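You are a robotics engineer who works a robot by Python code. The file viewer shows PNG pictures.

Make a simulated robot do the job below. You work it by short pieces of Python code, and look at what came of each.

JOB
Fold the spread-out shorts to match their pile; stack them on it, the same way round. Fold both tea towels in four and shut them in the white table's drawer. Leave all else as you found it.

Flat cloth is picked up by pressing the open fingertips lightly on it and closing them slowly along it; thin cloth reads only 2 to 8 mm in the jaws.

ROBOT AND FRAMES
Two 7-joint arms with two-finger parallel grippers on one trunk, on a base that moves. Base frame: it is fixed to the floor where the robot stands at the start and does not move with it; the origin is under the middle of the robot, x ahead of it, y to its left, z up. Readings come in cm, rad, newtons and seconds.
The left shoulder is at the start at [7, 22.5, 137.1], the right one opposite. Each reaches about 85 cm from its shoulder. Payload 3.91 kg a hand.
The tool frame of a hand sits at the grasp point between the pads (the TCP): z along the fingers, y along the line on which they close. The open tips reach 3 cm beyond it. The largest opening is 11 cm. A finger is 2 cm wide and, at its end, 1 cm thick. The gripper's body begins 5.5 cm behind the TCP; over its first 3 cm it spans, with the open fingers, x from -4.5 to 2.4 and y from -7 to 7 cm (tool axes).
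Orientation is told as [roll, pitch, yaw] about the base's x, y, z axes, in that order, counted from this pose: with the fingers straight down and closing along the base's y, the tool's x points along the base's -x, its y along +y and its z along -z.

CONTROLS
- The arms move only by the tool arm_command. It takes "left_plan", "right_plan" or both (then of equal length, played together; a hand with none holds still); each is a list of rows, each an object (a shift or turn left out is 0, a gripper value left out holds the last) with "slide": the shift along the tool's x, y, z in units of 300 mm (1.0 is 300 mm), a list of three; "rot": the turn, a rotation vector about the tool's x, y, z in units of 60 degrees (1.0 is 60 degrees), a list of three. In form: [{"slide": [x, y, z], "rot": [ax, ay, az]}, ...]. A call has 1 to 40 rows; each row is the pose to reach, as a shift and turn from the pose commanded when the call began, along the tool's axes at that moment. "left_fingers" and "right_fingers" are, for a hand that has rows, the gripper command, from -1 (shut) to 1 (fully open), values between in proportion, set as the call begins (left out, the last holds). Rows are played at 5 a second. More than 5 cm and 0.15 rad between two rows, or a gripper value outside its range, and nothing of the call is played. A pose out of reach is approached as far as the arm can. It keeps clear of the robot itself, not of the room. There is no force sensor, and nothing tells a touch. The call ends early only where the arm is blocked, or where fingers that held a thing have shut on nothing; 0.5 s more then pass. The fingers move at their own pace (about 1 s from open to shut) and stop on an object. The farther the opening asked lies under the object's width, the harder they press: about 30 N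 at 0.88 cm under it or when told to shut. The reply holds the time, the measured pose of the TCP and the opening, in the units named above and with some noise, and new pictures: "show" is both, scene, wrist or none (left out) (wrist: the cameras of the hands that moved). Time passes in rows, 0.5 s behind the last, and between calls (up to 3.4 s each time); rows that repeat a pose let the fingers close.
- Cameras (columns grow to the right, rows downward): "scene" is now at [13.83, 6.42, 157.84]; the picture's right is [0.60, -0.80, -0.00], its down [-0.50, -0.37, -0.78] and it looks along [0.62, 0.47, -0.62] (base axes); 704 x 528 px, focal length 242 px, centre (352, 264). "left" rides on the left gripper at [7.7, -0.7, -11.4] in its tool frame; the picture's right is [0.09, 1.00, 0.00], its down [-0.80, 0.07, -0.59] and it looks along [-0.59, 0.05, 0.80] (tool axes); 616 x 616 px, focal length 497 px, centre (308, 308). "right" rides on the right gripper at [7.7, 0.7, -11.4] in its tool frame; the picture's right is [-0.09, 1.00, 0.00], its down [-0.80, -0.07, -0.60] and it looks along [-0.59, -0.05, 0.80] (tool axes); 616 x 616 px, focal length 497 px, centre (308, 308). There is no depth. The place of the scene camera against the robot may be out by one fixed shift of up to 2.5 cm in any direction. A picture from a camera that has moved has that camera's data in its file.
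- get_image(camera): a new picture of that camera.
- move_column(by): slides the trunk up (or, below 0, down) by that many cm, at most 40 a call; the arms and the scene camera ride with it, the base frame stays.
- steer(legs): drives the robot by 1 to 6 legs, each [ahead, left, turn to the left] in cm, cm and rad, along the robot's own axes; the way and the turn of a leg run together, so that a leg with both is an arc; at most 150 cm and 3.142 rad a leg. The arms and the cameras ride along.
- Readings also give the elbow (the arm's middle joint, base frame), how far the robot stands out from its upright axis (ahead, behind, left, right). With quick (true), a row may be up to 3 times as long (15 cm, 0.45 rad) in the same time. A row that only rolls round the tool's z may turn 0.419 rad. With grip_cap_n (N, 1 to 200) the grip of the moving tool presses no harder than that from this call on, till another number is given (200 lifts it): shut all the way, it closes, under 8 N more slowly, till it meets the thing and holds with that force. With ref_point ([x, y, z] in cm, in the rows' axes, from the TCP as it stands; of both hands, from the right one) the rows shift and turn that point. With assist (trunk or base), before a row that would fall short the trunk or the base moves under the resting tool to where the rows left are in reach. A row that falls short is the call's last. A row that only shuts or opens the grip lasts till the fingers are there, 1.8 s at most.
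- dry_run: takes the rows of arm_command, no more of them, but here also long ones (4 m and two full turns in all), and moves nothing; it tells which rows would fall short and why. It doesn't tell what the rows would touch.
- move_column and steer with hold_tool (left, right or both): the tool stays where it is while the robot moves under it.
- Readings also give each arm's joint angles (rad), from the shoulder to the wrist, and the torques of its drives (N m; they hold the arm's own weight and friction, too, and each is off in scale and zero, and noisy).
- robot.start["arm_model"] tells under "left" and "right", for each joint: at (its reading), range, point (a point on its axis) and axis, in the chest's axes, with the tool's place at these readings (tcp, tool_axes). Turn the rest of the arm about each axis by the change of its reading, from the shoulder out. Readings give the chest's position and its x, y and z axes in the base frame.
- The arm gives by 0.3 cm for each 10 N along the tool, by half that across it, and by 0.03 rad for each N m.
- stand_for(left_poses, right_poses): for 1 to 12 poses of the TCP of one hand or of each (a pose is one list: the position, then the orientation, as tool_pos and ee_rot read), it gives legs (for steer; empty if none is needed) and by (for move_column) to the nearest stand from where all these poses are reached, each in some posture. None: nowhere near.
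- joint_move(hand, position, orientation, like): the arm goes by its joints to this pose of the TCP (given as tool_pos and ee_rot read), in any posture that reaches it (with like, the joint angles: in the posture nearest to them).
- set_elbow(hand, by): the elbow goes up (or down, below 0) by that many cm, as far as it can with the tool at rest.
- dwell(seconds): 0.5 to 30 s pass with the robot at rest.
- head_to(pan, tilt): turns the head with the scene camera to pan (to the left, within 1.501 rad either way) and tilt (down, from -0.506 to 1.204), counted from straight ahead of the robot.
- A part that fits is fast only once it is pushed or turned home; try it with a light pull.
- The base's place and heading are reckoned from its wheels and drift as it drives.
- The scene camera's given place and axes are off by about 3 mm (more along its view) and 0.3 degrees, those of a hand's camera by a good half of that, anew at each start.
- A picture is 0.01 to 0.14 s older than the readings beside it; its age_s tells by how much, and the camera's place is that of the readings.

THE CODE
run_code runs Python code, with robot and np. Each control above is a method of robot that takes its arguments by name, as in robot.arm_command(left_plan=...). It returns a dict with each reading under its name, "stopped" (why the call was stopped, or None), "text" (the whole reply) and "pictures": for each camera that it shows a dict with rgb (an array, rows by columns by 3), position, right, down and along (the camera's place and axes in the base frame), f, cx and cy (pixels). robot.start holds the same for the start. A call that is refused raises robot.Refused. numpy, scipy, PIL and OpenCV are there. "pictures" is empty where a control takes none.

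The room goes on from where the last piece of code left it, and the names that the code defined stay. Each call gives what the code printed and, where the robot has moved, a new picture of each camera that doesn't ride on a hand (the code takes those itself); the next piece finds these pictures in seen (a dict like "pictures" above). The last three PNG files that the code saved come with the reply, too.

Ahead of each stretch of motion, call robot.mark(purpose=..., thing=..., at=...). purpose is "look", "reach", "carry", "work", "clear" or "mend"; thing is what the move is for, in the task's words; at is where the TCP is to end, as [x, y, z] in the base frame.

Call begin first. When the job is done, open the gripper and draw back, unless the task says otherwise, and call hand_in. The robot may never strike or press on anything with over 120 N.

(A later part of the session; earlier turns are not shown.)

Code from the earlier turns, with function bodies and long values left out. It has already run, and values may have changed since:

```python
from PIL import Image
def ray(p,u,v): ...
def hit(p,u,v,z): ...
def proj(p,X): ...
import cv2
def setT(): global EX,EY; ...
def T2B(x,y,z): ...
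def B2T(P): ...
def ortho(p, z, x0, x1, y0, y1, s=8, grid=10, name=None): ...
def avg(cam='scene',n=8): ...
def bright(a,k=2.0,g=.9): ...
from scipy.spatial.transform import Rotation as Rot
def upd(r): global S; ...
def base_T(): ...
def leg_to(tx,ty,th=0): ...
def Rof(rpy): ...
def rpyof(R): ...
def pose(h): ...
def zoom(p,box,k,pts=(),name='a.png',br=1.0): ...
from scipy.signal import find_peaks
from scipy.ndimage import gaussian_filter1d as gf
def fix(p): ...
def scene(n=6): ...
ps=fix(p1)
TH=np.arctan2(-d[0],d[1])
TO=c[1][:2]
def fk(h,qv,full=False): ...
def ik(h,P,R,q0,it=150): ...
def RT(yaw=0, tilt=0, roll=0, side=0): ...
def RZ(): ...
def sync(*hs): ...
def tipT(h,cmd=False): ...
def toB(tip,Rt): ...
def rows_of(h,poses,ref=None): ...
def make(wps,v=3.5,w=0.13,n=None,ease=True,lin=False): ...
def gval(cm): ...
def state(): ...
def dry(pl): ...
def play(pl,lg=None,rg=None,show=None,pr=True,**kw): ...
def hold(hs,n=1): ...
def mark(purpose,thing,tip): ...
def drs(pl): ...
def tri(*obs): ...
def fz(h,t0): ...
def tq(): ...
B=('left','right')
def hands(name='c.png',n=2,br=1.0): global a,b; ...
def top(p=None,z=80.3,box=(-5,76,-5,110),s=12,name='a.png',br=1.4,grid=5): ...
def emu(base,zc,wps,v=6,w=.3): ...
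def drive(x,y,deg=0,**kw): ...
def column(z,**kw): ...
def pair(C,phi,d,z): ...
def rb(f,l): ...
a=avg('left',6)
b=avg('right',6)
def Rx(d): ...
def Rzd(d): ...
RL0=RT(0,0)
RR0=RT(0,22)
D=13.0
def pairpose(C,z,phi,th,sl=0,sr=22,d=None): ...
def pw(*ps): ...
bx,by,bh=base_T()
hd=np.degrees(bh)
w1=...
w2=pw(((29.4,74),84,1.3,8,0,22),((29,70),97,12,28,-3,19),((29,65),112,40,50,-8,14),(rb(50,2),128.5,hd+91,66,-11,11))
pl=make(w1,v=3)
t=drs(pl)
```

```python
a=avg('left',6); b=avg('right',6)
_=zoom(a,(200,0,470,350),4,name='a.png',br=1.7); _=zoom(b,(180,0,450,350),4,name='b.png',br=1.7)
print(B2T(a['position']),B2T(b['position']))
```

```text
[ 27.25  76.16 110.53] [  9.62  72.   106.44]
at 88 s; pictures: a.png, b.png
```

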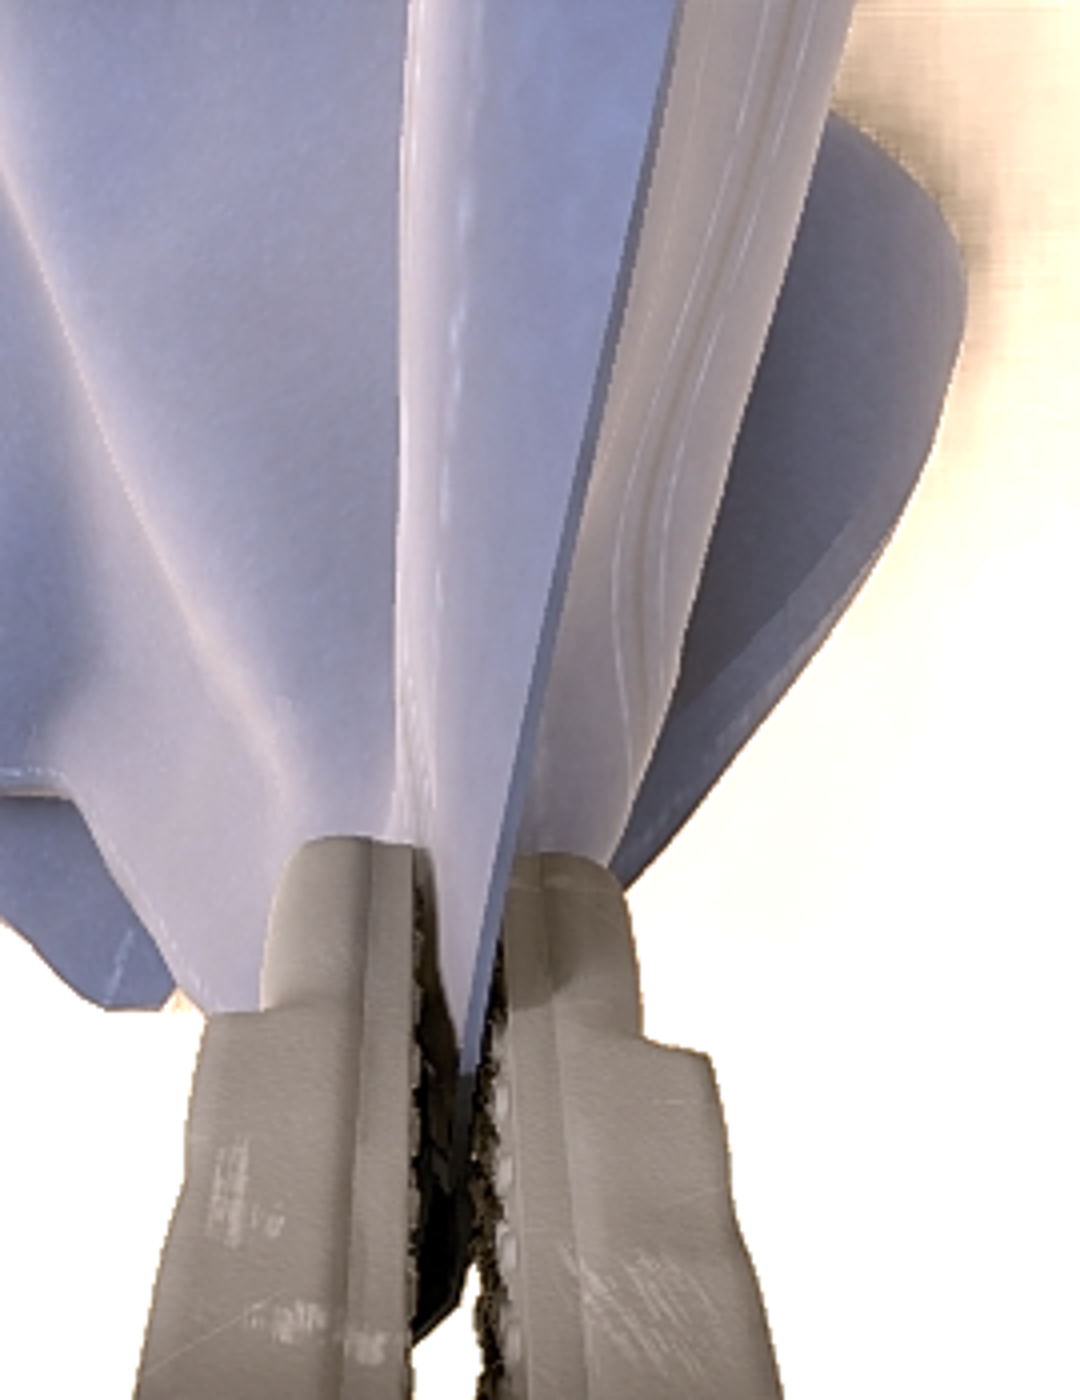

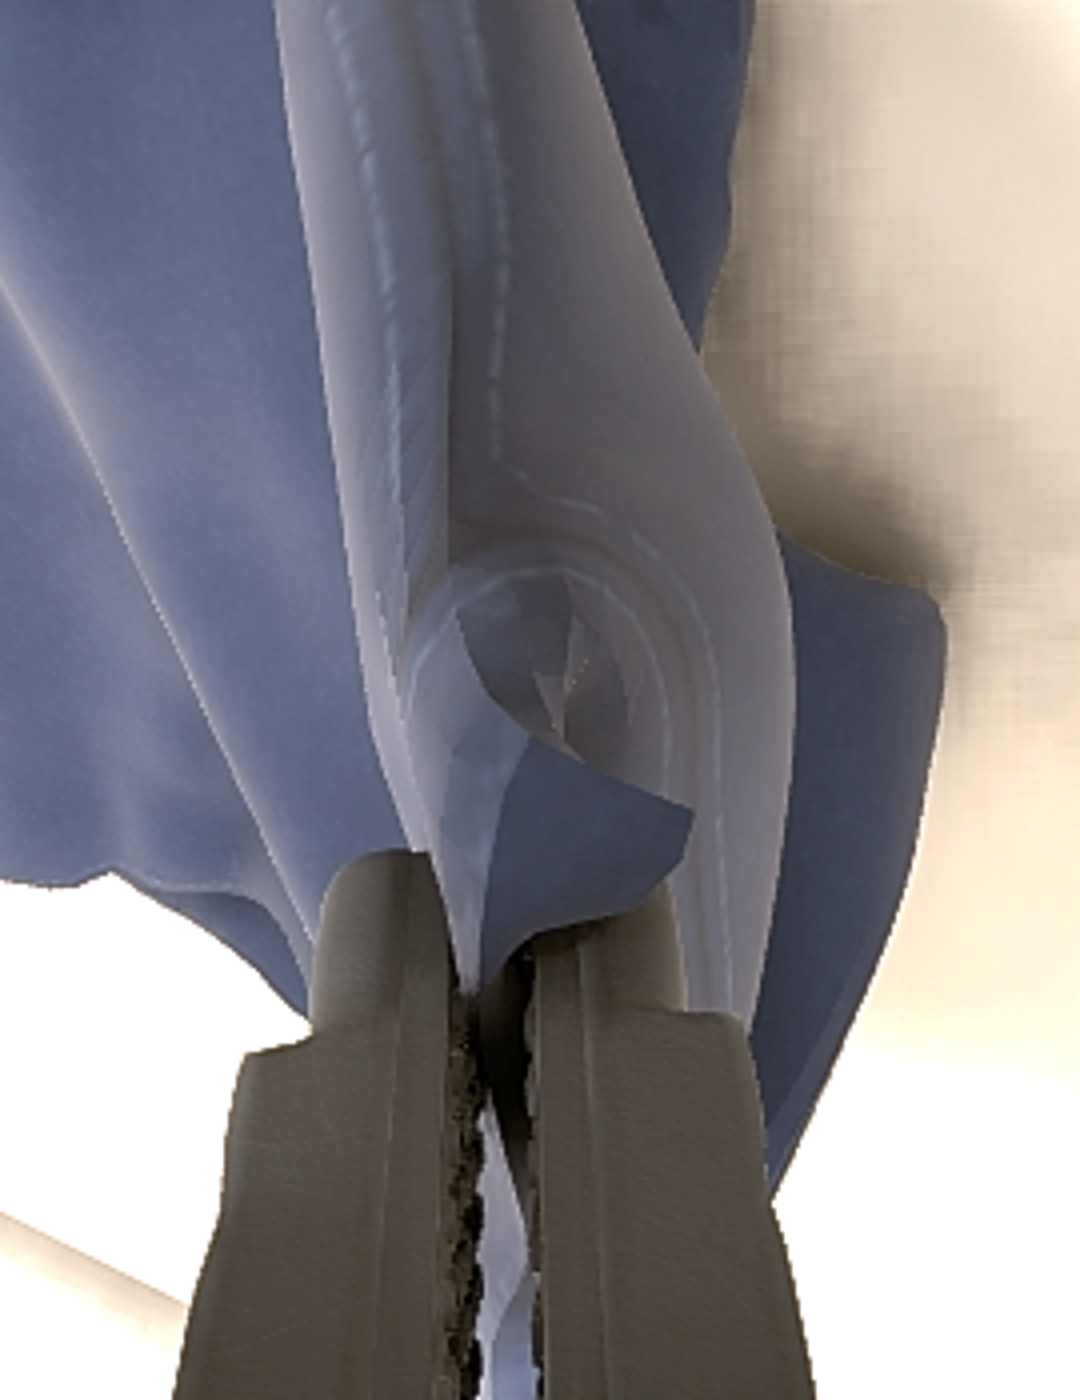

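```python
w2=pw(((29,65),112,40,50,-8,14),(rb(50,2),128.5,hd+91,66,-11,11))
pl=make(w2,v=3,w=.1); t=drs(pl); print(t)
if t.startswith('every'):
    play(pl); hands('b.png',br=1.4)
    p=scene(8); _=zoom(p,(240,150,460,400),5,name='a.png',br=2.4)
```

```text
every row is in reach
left tip [ 30.31  64.72 128.52] err [-0.02 -0.1   0.02] z [ 0.79 -0.47 -0.4 ] y [-0.38  0.13 -0.91] gap 0.44 q [ 0.45  0.85 -0.89  2.49  0.26 -1.28  2.45] tq [10.06  3.14  6.71  5.31  1.14  0.93 -0.06]
right tip [ 25.95  52.53 128.47] err [-0.25  0.04 -0.03] z [ 0.91 -0.11 -0.4 ] y [-0.38  0.13 -0.92] gap 0.44 q [ 0.77  0.63 -0.83  2.38 -1.19 -1.36  0.62] tq [ 6.08  0.67  6.44  3.05  0.77 -0.74 -0.09]
base [-19.52  73.51  -0.34] chest z 143.98 t 92.2
at 93 s; pictures: scene, b.png, a.png
```

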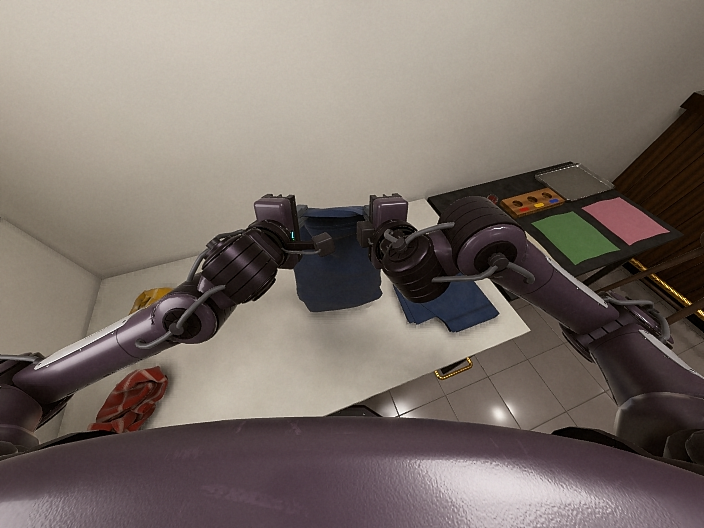

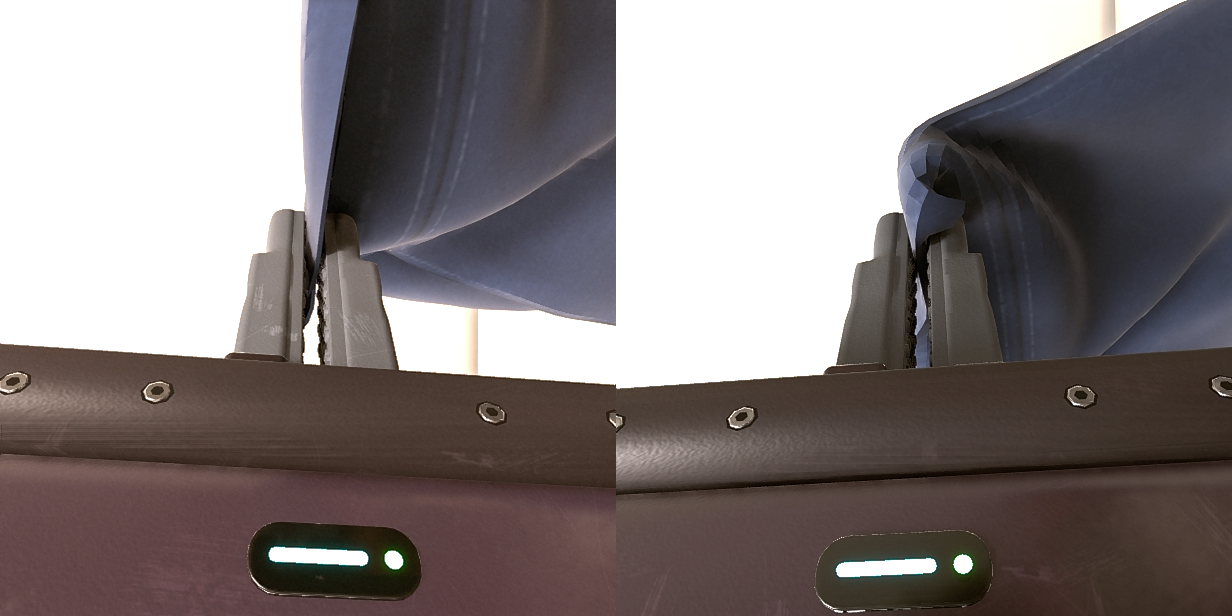

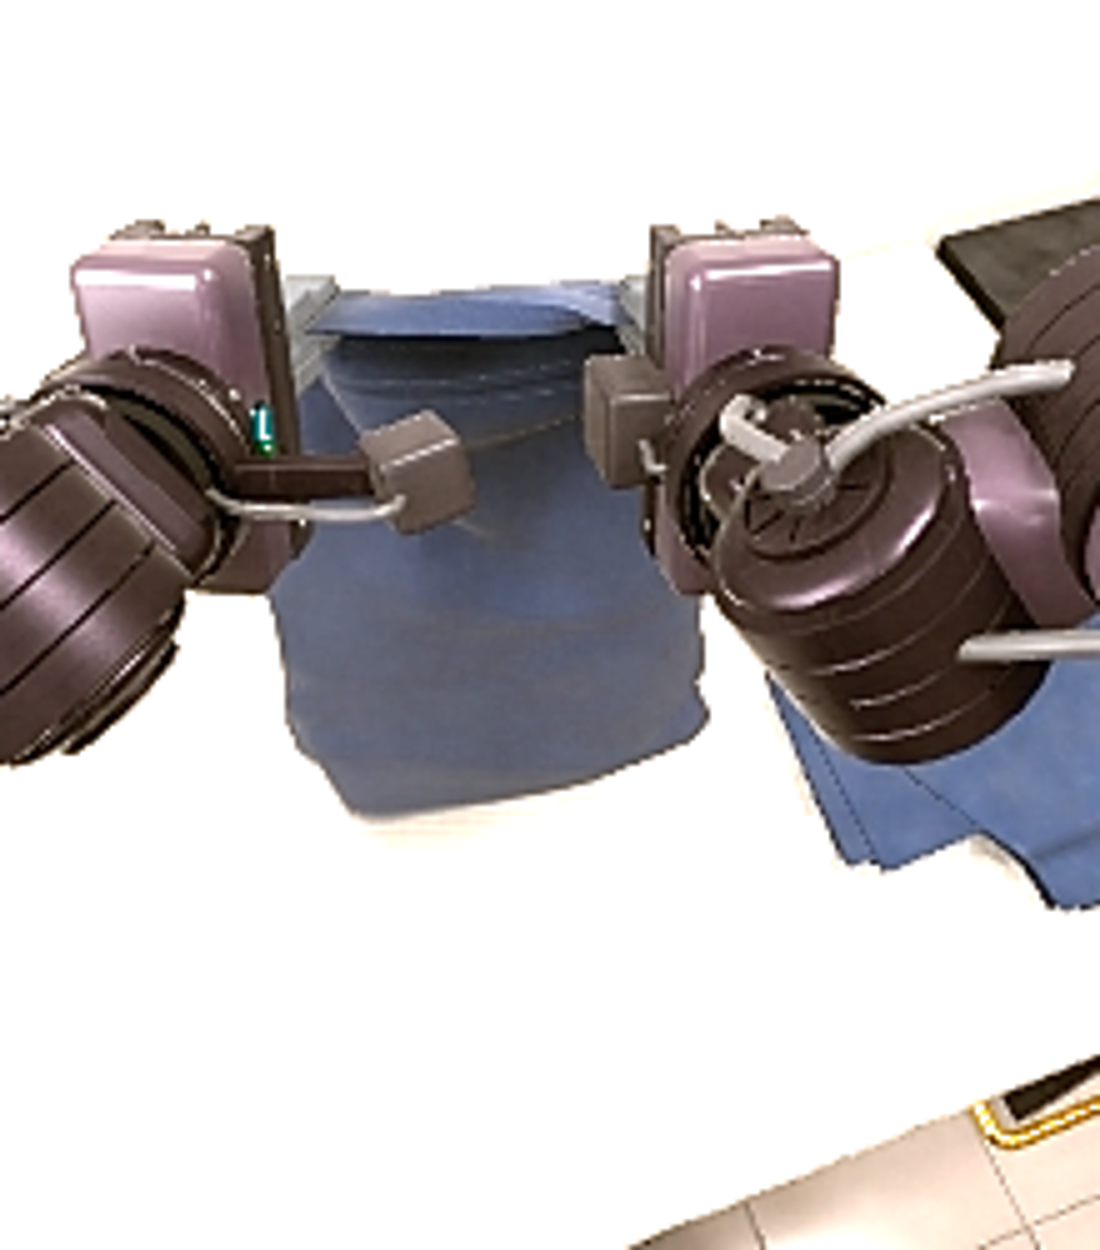

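```python
def plane(p,O,U,V,u0,u1,v0,v1,s=14,grid=5,br=1.0,name=None):
    # O,U,V in table frame; U to picture left, V up
    W=int((u1-u0)*s);H=int((v1-v0)*s)
    uu=u1-(np.arange(W)+.5)/s; vv=v1-(np.arange(H)+.5)/s; Ug,Vg=np.meshgrid(uu,vv)
    P=T2B(*O)+Ug[...,None]*(RZ()@np.array(U,float))+Vg[...,None]*(RZ()@np.array(V,float))-p['position']
    w=np.maximum(P@p['along'],1e-3); u=p['cx']+p['f']*(P@p['right'])/w; v=p['cy']+p['f']*(P@p['down'])/w
    o=cv2.remap(np.ascontiguousarray(bright(p['rgb'],br) if br!=1 else p['rgb']),(u-.5).astype('f4'),(v-.5).astype('f4'),cv2.INTER_CUBIC); g=o.copy()
    for x in np.arange(np.ceil(v0/grid)*grid,v1,grid):
        r=int((v1-x)*s); cv2.line(g,(0,r),(W,r),(0,255,255),1)
        for m in(o,g): cv2.putText(m,'%g'%x,(2,r-2),0,.45,(255,0,0),1)
    for y in np.arange(np.ceil(u0/grid)*grid,u1,grid):
        c=int((u1-y)*s); cv2.line(g,(c,0),(c,H),(0,255,255),1)
        for m in(o,g): cv2.putText(m,'%g'%y,(c+2,12),0,.45,(255,0,0),1)
    o=cv2.addWeighted(o,.75,g,.25,0)
    if name: Image.fromarray(o).save(name)
    return o
p=scene(12)
tl,tr=tipT('left')[0],tipT('right')[0]; U=(tl-tr)/np.linalg.norm(tl-tr)
_=plane(p,(tr[0],tr[1],0),U,(0,0,1),-20,40,65,135,s=16,br=3,name='a.png')
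for z in(80.3,83,86): print(z,[np.r_[(B2T(hit(p,*q,z))-tr)@U,(B2T(hit(p,*q,z))-tr)@np.cross(U,[0,0,1])] for q in[(310.4,313),(380,298),(298,296)]])
g=p['rgb'].astype(float)[190:330,280:400]; g=np.clip((g-15)/55,0,1)*255
Image.fromarray(g.astype('u1')).resize((960,1120),Image.BICUBIC).save('b.png')
```

```text
80.3 [array([18.54, -0.47]), array([-6.79,  5.48]), array([23.86,  6.36])]
83 [array([18.06, -1.68]), array([-6.43,  4.08]), array([23.2 ,  4.93])]
86 [array([17.52, -3.01]), array([-6.03,  2.52]), array([22.46,  3.34])]
at 96 s; pictures: a.png, b.png
```

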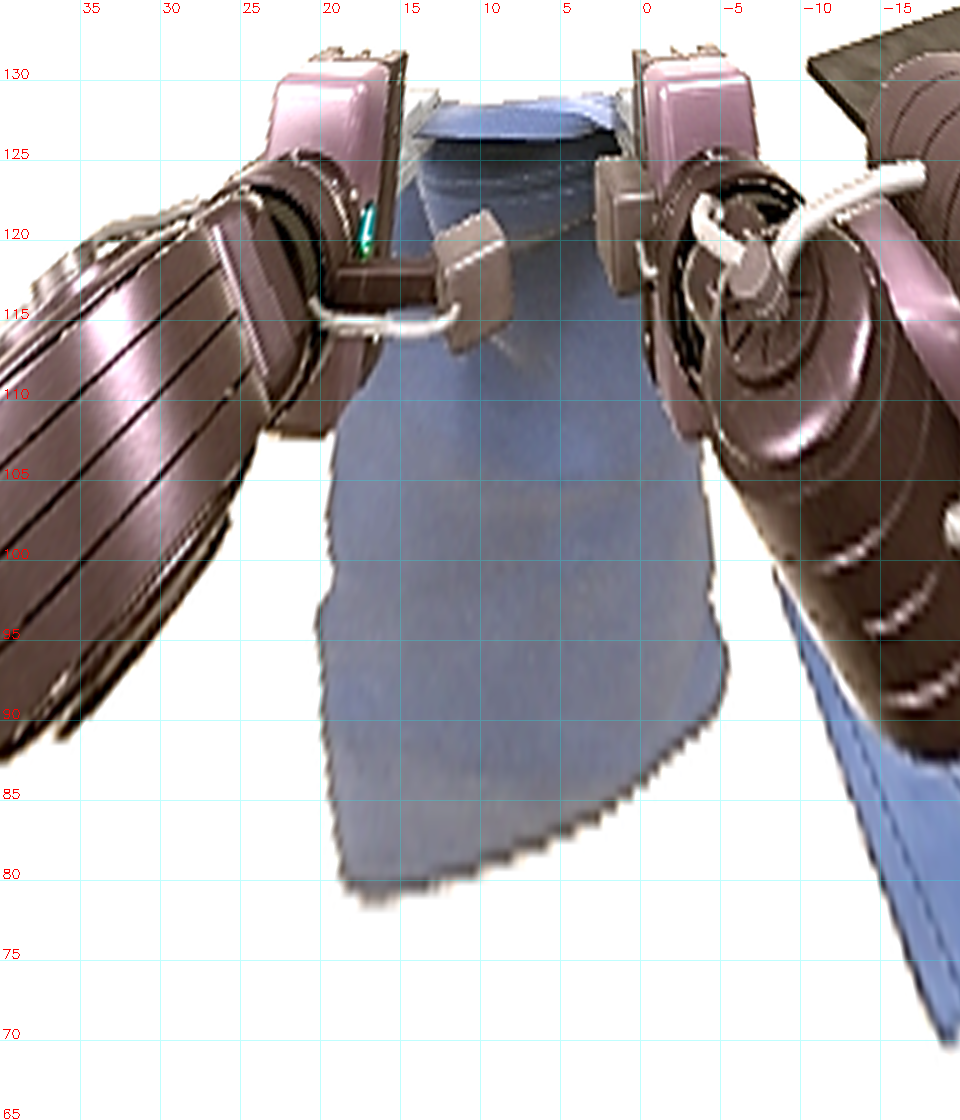

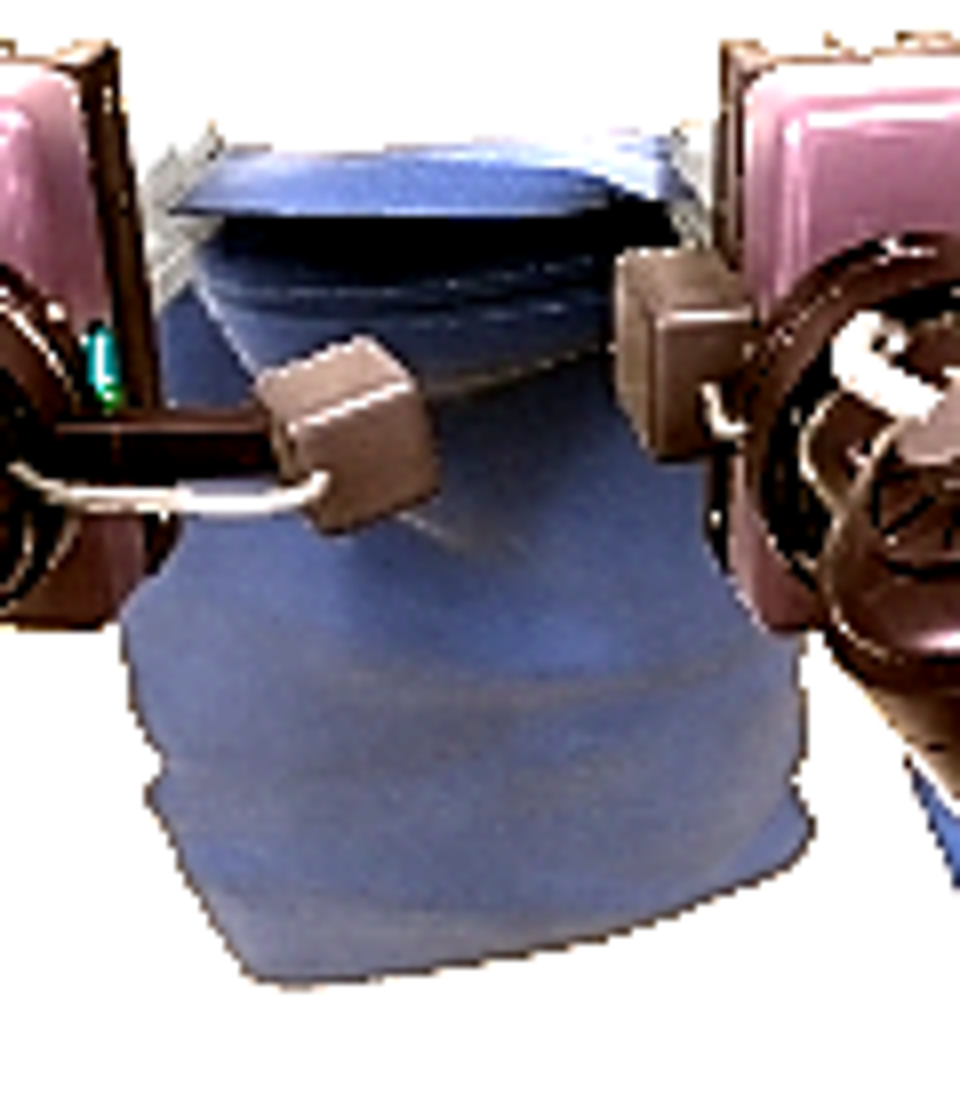

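```python
L,R=pairpose(rb(55,1),131.3,hd+91,68,-11,11,12.9)
L=(L[0]+[0,0,1.9],L[1])
pl=make({'left':[L],'right':[R]},v=2); t=drs(pl); print(t)
if t.startswith('every') and play(pl):
    drive(-45,19,0); state()
    p=scene(12); tl,tr=tipT('left')[0],tipT('right')[0]; U=(tl-tr)*[1,1,0]; U/=np.linalg.norm(U)
    _=plane(p,(tr[0],tr[1],0),U,(0,0,1),-20,40,65,138,s=14,br=3,name='a.png')
    top(p,z=80,box=(-10,76,-20,70)); hands('b.png',br=1.3)
    _=plane(p,(tr[0],tr[1],0),U,(0,0,1),-20,40,65,138,s=14,br=3,name='c.png')
```

```text
every row is in reach
left tip [ 34.57  62.03 133.23] err [-0.12 -0.12  0.03] z [ 0.8  -0.47 -0.37] y [-0.36  0.12 -0.93] gap 0.44 q [ 0.37  0.45 -0.58  2.35  0.09 -1.34  2.18] tq [11.48  0.37  5.53  5.69  0.87  1.34 -0.05]
right tip [ 30.32  49.97 131.45] err [-0.26  0.04  0.15] z [ 0.92 -0.12 -0.36] y [-0.35  0.12 -0.93] gap 0.44 q [ 1.    0.74 -0.95  2.28 -1.   -1.2   0.55] tq [ 7.05  2.03  7.32  1.5   1.01 -0.72 -0.07]
base [-19.52  73.51  -0.34] chest z 143.98 t 97.6
left tip [  9.75  26.12 133.23] err [0. 0. 0.] z [ 0.91 -0.19 -0.37] y [-0.38  0.   -0.93] gap 0.44 q [ 0.37  0.45 -0.58  2.35  0.09 -1.34  2.18] tq [11.23  0.46  5.84  6.08  0.78  1.23 -0.04]
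right tip [  9.57  13.35 131.37] err [0. 0. 0.] z [ 0.91  0.19 -0.37] y [-0.37 -0.   -0.93] gap 0.44 q [ 1.    0.74 -0.96  2.28 -0.99 -1.2   0.55] tq [ 6.94  1.86  7.47  1.84  0.89 -0.74 -0.02]
base [-45.05  18.9   -0.02] chest z 143.98 t 101.4
at 103 s; pictures: scene, a.png, b.png, c.png
```

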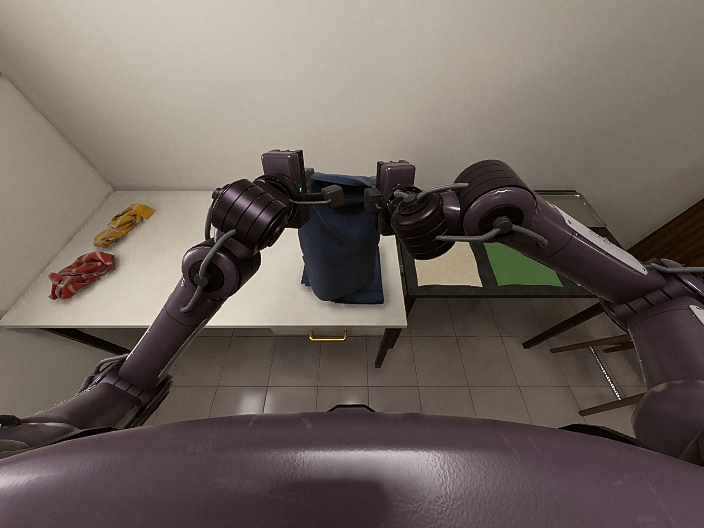

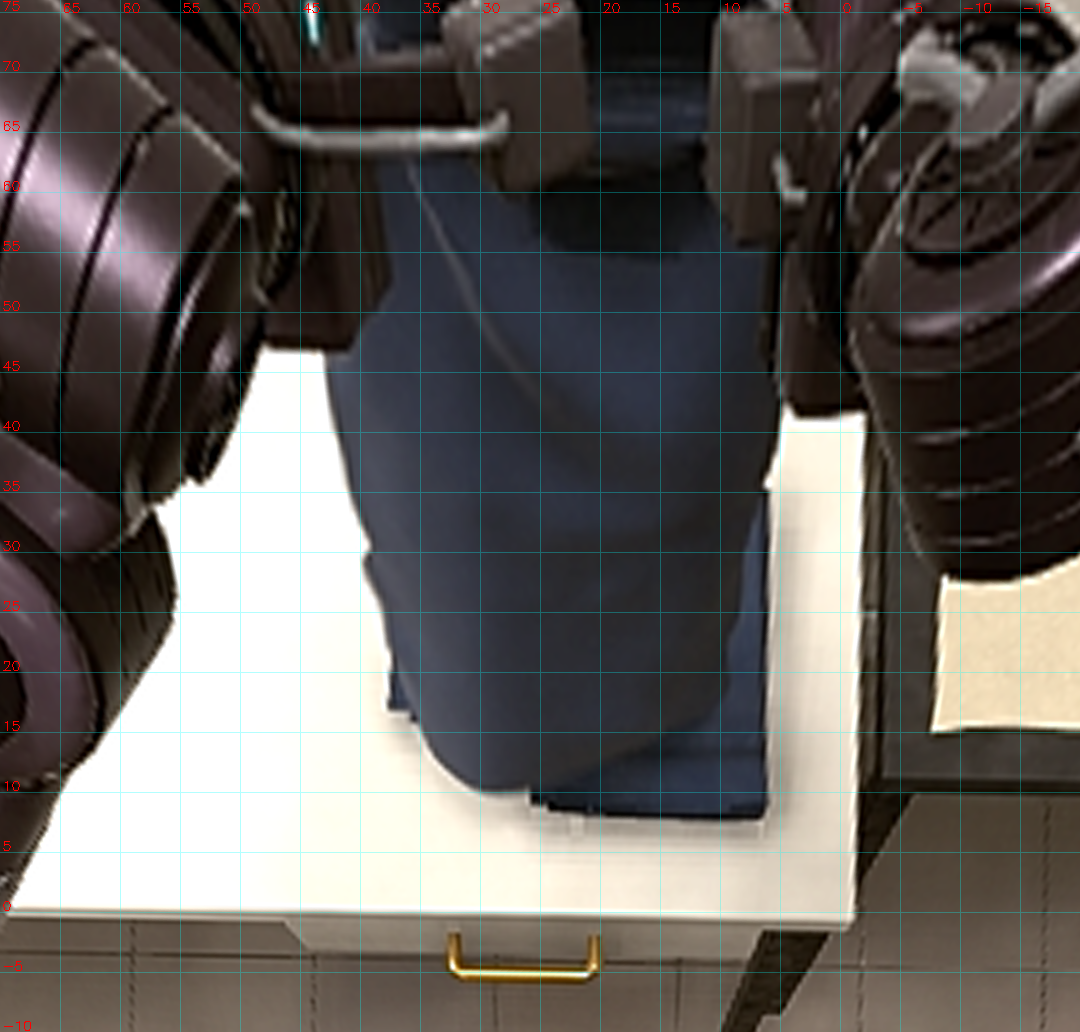

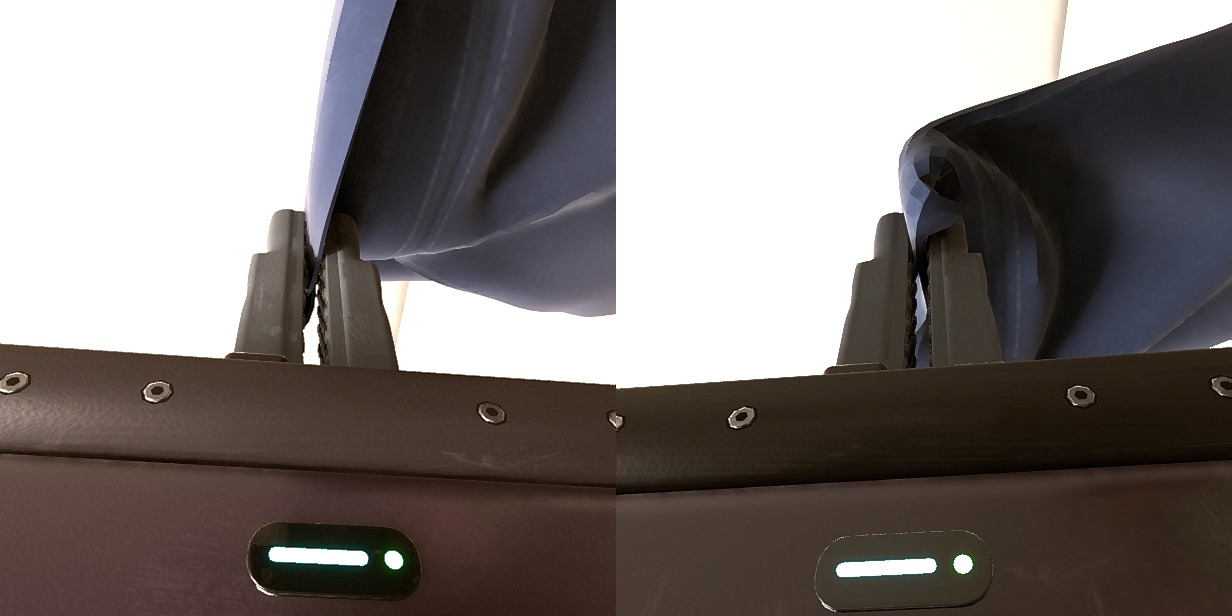

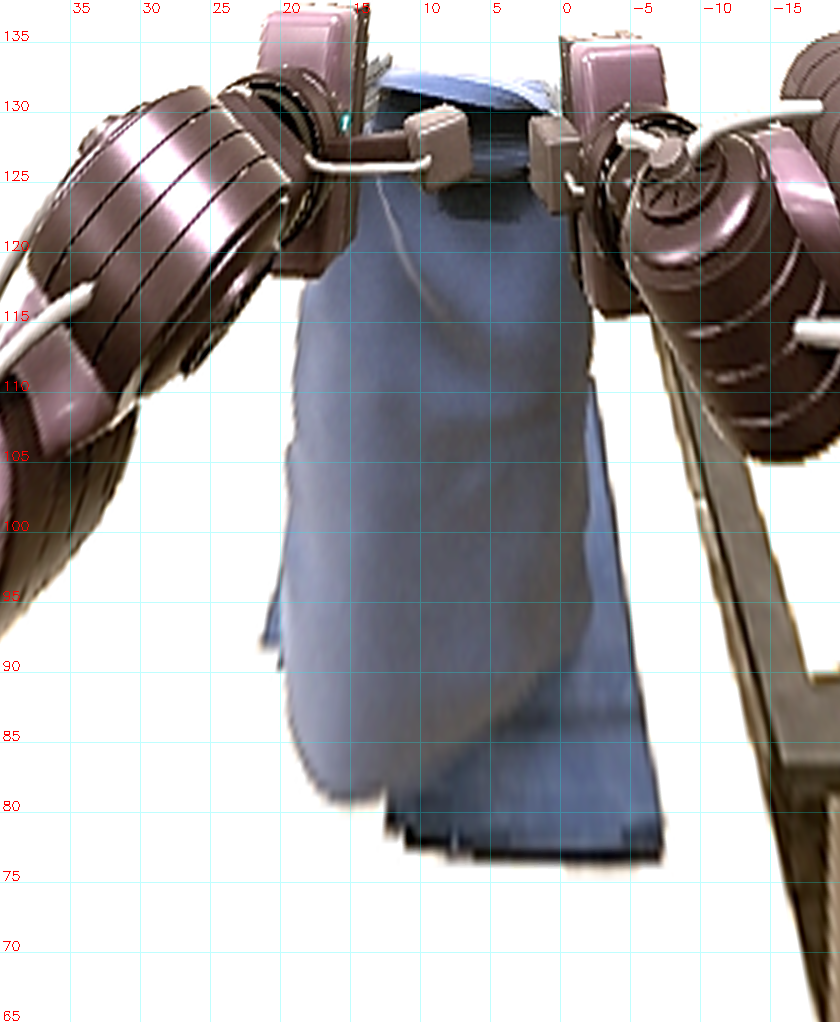

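```python
def edges(p,z=80.0):
    s=8; o=ortho(p,z,-6,80,-8,153,s=s,grid=0).astype(float).mean(2)
    X=lambda r:80-(r+.5)/s; Y=lambda c:153-(c+.5)/s
    F=[];Rr=[];Bk=[]
    for y in np.arange(4,142,3.):
        c=int((153-y)*s); col=gf(o[:,c-6:c+6].mean(1),1.5); r0,r1=int((80-3.5)*s),int((80+3)*s)
        if col[r0]<120: continue
        d=-np.gradient(col)[r0:r1]; pk,_=find_peaks(d,height=2.5)
        if len(pk): F.append((X(r0+pk[0]),y))
    for x in np.arange(3,70,2.):
        r=int((80-x)*s); row=gf(o[r-5:r+5].mean(0),1.5); c0,c1=int((153-4)*s),int((153+5)*s)
        if row[c0]<120: continue
        d=-np.gradient(row)[c0:c1]
        if d.max()>8: Rr.append((x,Y(c0+d.argmax())))
    return np.array(F),np.array(Rr)
def rfit(t,v):
    m=np.ones(len(t),bool)
    from scipy.stats import theilslopes
    k,c,_,_=theilslopes(v,t); c=np.median(v-k*t)
    for i in range(3):
        m=np.abs(v-k*t-c)<.3; k,c=np.polyfit(t[m],v[m],1)
    return k,c,m.sum()
def register(p,apply=True,ycorner=None):
    global TO,TH
    F,Rr=edges(p); k,c,n=rfit(F[:,1],F[:,0]); da=-np.arctan(k)
    y0=np.median(Rr[:,1]-np.tan(da)*Rr[:,0]) if len(Rr)>3 else 0
    print('front x0 %.2f rot %.2f deg n %d; right edge y0 %.2f n %d'%(c,np.degrees(da),n,y0,len(Rr)))
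    if apply: TO=T2B(c,y0,0)[:2]; TH=TH+da; setT()
keep=(TO.copy(),TH)
register(ps); q=dict(ps); q['rgb']=bright(q['rgb'],2); o1=ortho(q,82,-3,42,-3,44,s=18,grid=5)
TO,TH=keep; setT(); register(p); register(p,False)
q=dict(p); q['rgb']=bright(q['rgb'],2); o2=ortho(q,82,-3,42,-3,44,s=18,grid=5)
Image.fromarray(np.hstack([o1,o2])).save('a.png'); state()
```

```text
front x0 -0.31 rot 0.01 deg n 34; right edge y0 0.18 n 34
front x0 -0.74 rot -1.07 deg n 40; right edge y0 -1.25 n 18
front x0 -0.01 rot 0.02 deg n 39; right edge y0 0.05 n 20
left tip [  9.97  27.56 133.23] err [0. 0. 0.] z [ 0.91 -0.17 -0.37] y [-0.38 -0.01 -0.93] gap 0.44 q [ 0.37  0.45 -0.58  2.35  0.09 -1.34  2.18] tq [11.23  0.46  5.84  6.08  0.78  1.23 -0.04]
right tip [ 10.03  14.79 131.37] err [0. 0. 0.] z [ 0.91  0.2  -0.37] y [-0.37 -0.01 -0.93] gap 0.44 q [ 1.    0.74 -0.96  2.28 -0.99 -1.2   0.55] tq [ 6.94  1.86  7.47  1.84  0.89 -0.74 -0.02]
base [-44.68  19.32   0.  ] chest z 143.98 t 101.4
at 103 s; pictures: a.png
```

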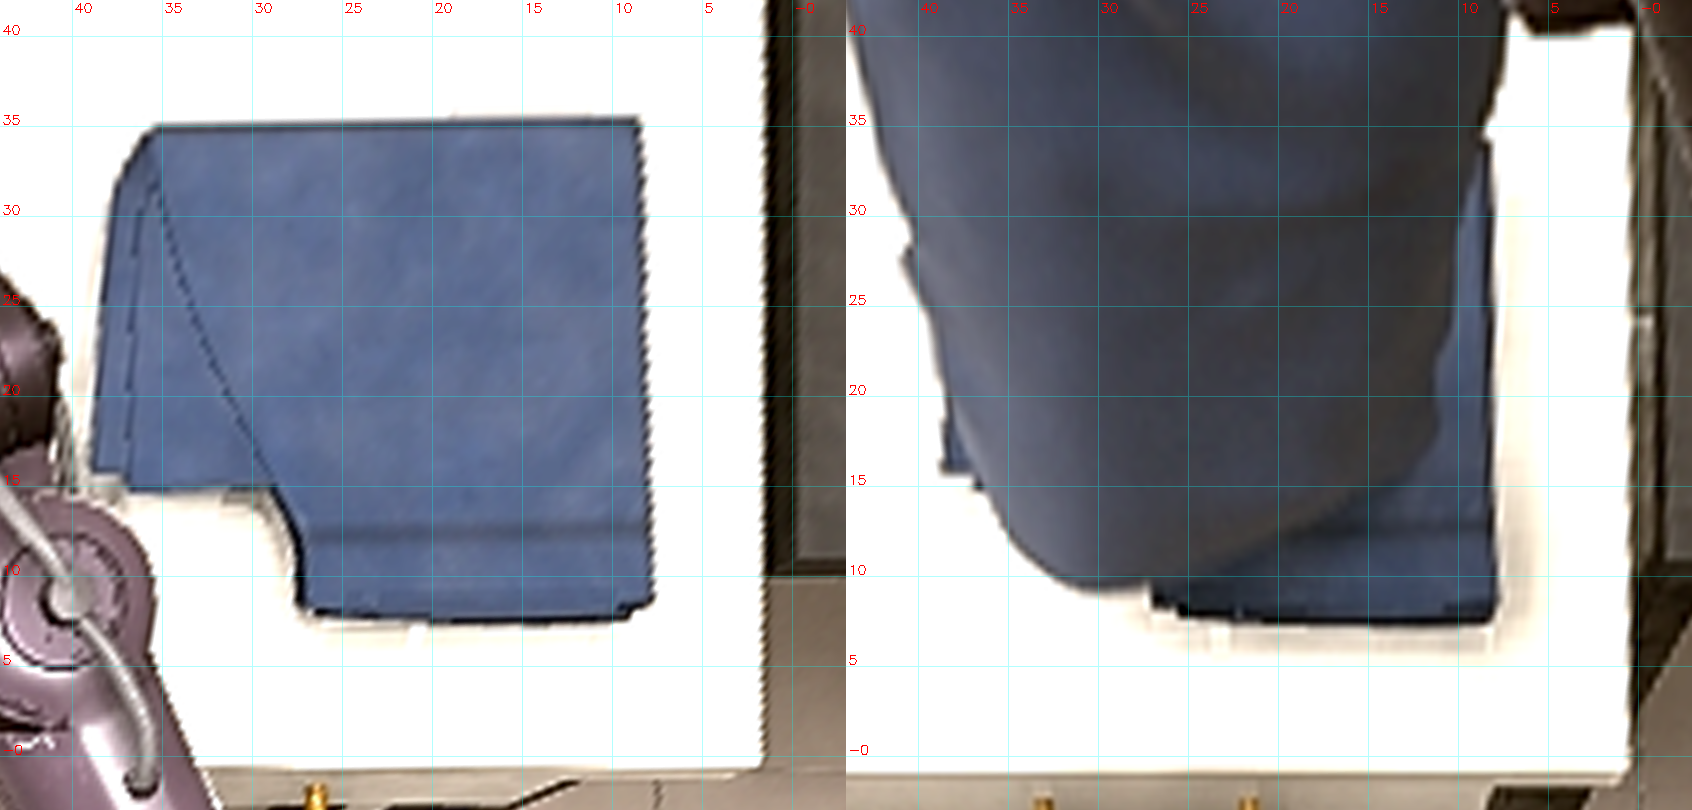

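```python
def pp2(x,z,th,ex=(0,0),yc=17.7):
    L,R=pairpose((x,yc),z,90,th,-11,11,12.9)
    return (L[0]+np.array([ex[0],0,ex[1]])/2,L[1]),(R[0]-np.array([ex[0],0,ex[1]])/2,R[1])
def pw2(*ps):
    w={'left':[],'right':[]}
    for q in ps:
        L,R=pp2(*q); w['left'].append(L); w['right'].append(R)
    return w
mark('carry','shorts onto the pile',(12,24,84))
drive(-68,18.5,0)
pl=make(pw2((-13.5,118,60,(0,1.8)),(-12,94,35,(0.5,1.5))),v=3); t=drs(pl); print(t)
if t.startswith('every') and play(pl):
    p=scene(8); _=zoom(p,(260,170,440,370),6,name='a.png',br=2.4); hands('b.png',br=1.3)
```

```text
every row is in reach
left tip [-11.63  24.21  94.7 ] err [ 0.12  0.06 -0.05] z [ 0.57 -0.19 -0.8 ] y [-0.82 -0.   -0.58] gap 0.44 q [ 0.21  0.3  -0.64  1.54 -0.2  -0.91  2.43] tq [11.93 -0.25  4.36  8.46  0.79  0.74  0.  ]
right tip [-12.06  11.37  93.34] err [0.19 0.12 0.09] z [ 0.56  0.19 -0.8 ] y [-0.82  0.   -0.57] gap 0.44 q [ 0.9   0.62 -1.59  1.53 -0.35 -0.67  0.29] tq [ 8.67  1.23  7.42  3.04  0.92 -0.19  0.05]
base [-68.43  18.92  -0.  ] chest z 143.99 t 109.3
at 110 s; pictures: scene, a.png, b.png
```

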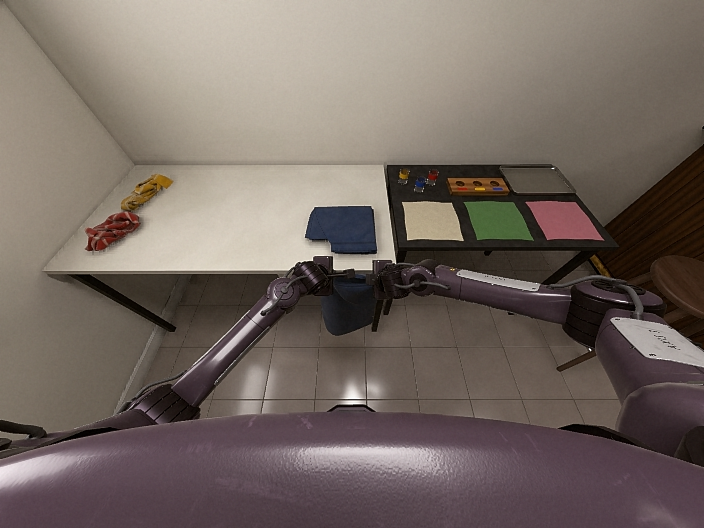

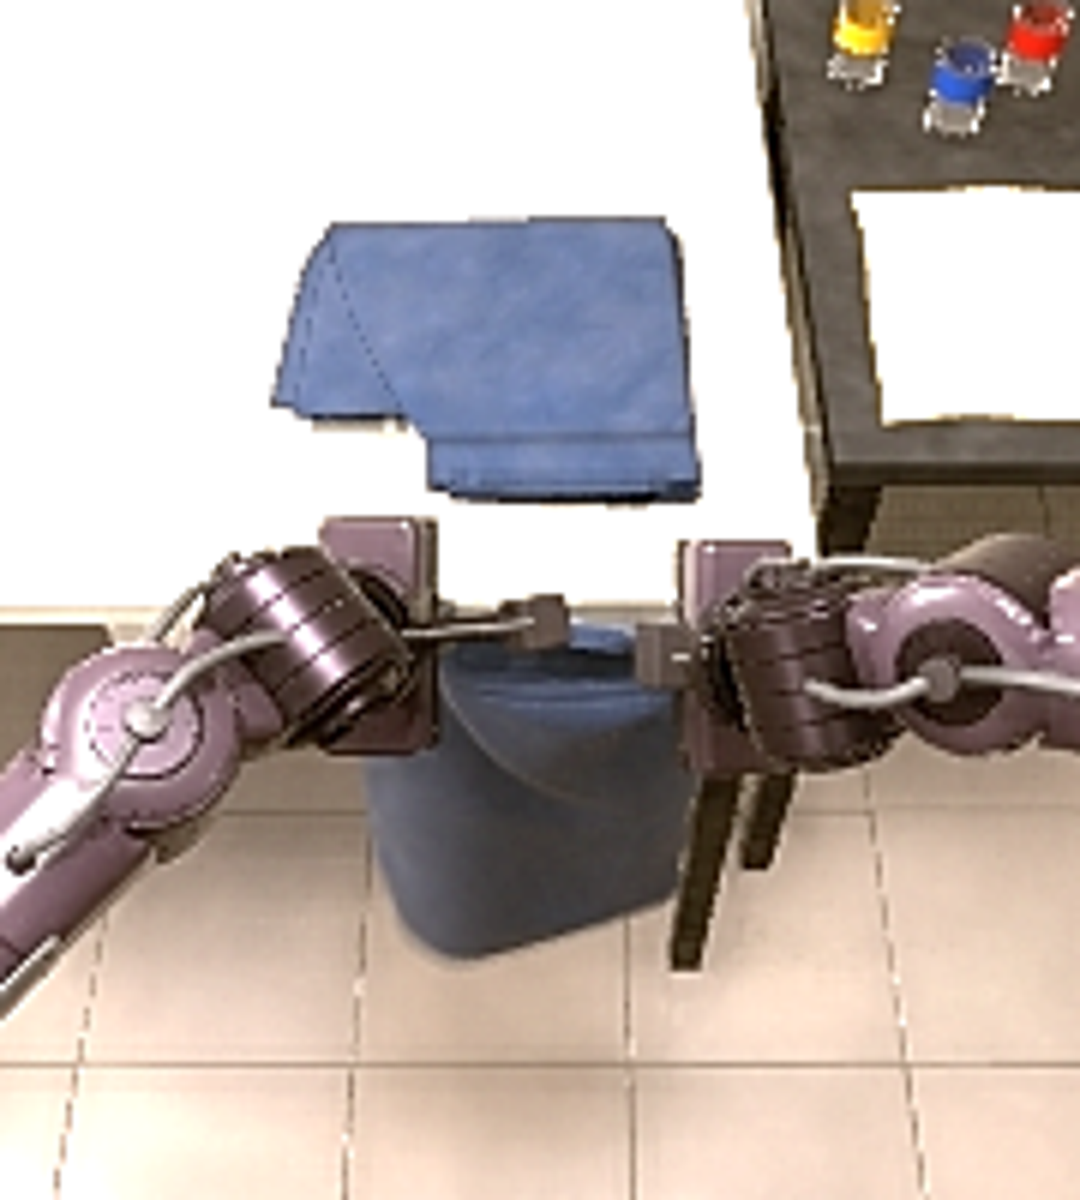

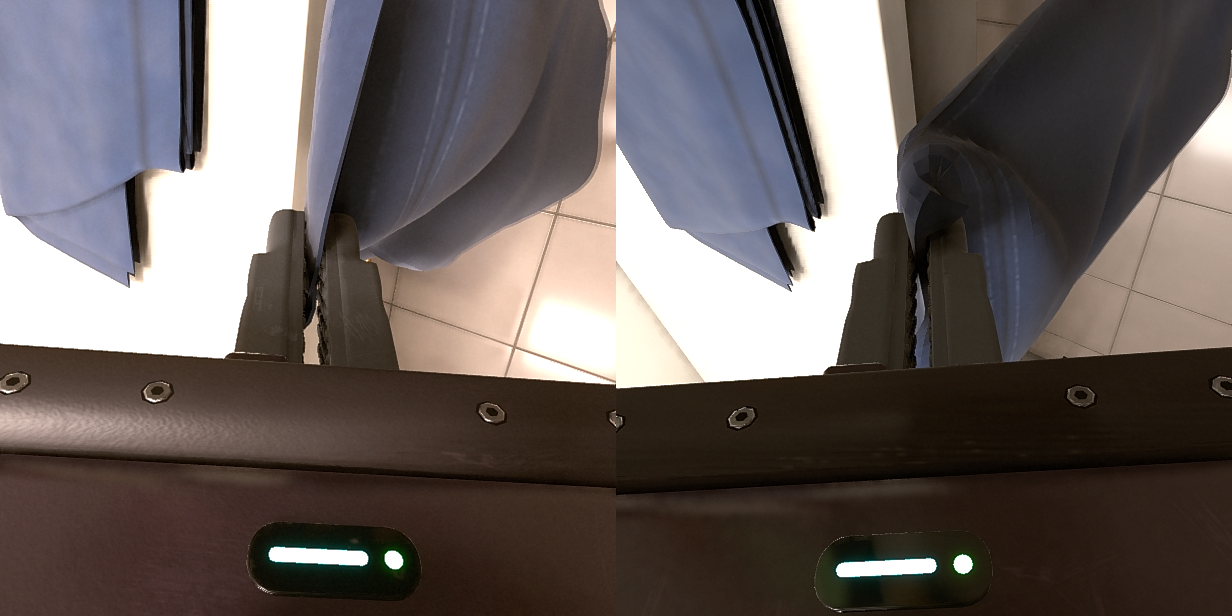

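```python
drive(-38,18.9,0); state()
p=scene(8); register(p); _=zoom(p,(250,220,440,400),6,name='a.png',br=2.4); hands('b.png',br=1.3)
```

```text
left tip [19.25 23.54 94.8 ] err [0. 0. 0.] z [ 0.57 -0.19 -0.8 ] y [-0.82  0.01 -0.58] gap 0.46 q [ 0.21  0.3  -0.63  1.55 -0.2  -0.91  2.44] tq [12.88 -1.07  5.25  7.85  0.8   0.89 -0.08]
right tip [18.64 10.64 93.39] err [0. 0. 0.] z [ 0.57  0.19 -0.8 ] y [-0.82  0.01 -0.57] gap 0.44 q [ 0.9   0.62 -1.59  1.53 -0.35 -0.67  0.29] tq [ 8.83  1.19  7.75  2.92  0.9  -0.21 -0.04]
base [-37.38  18.69  -0.01] chest z 144.0 t 116.1
front x0 -0.12 rot -0.40 deg n 30; right edge y0 -0.49 n 19
at 117 s; pictures: scene, a.png, b.png
```

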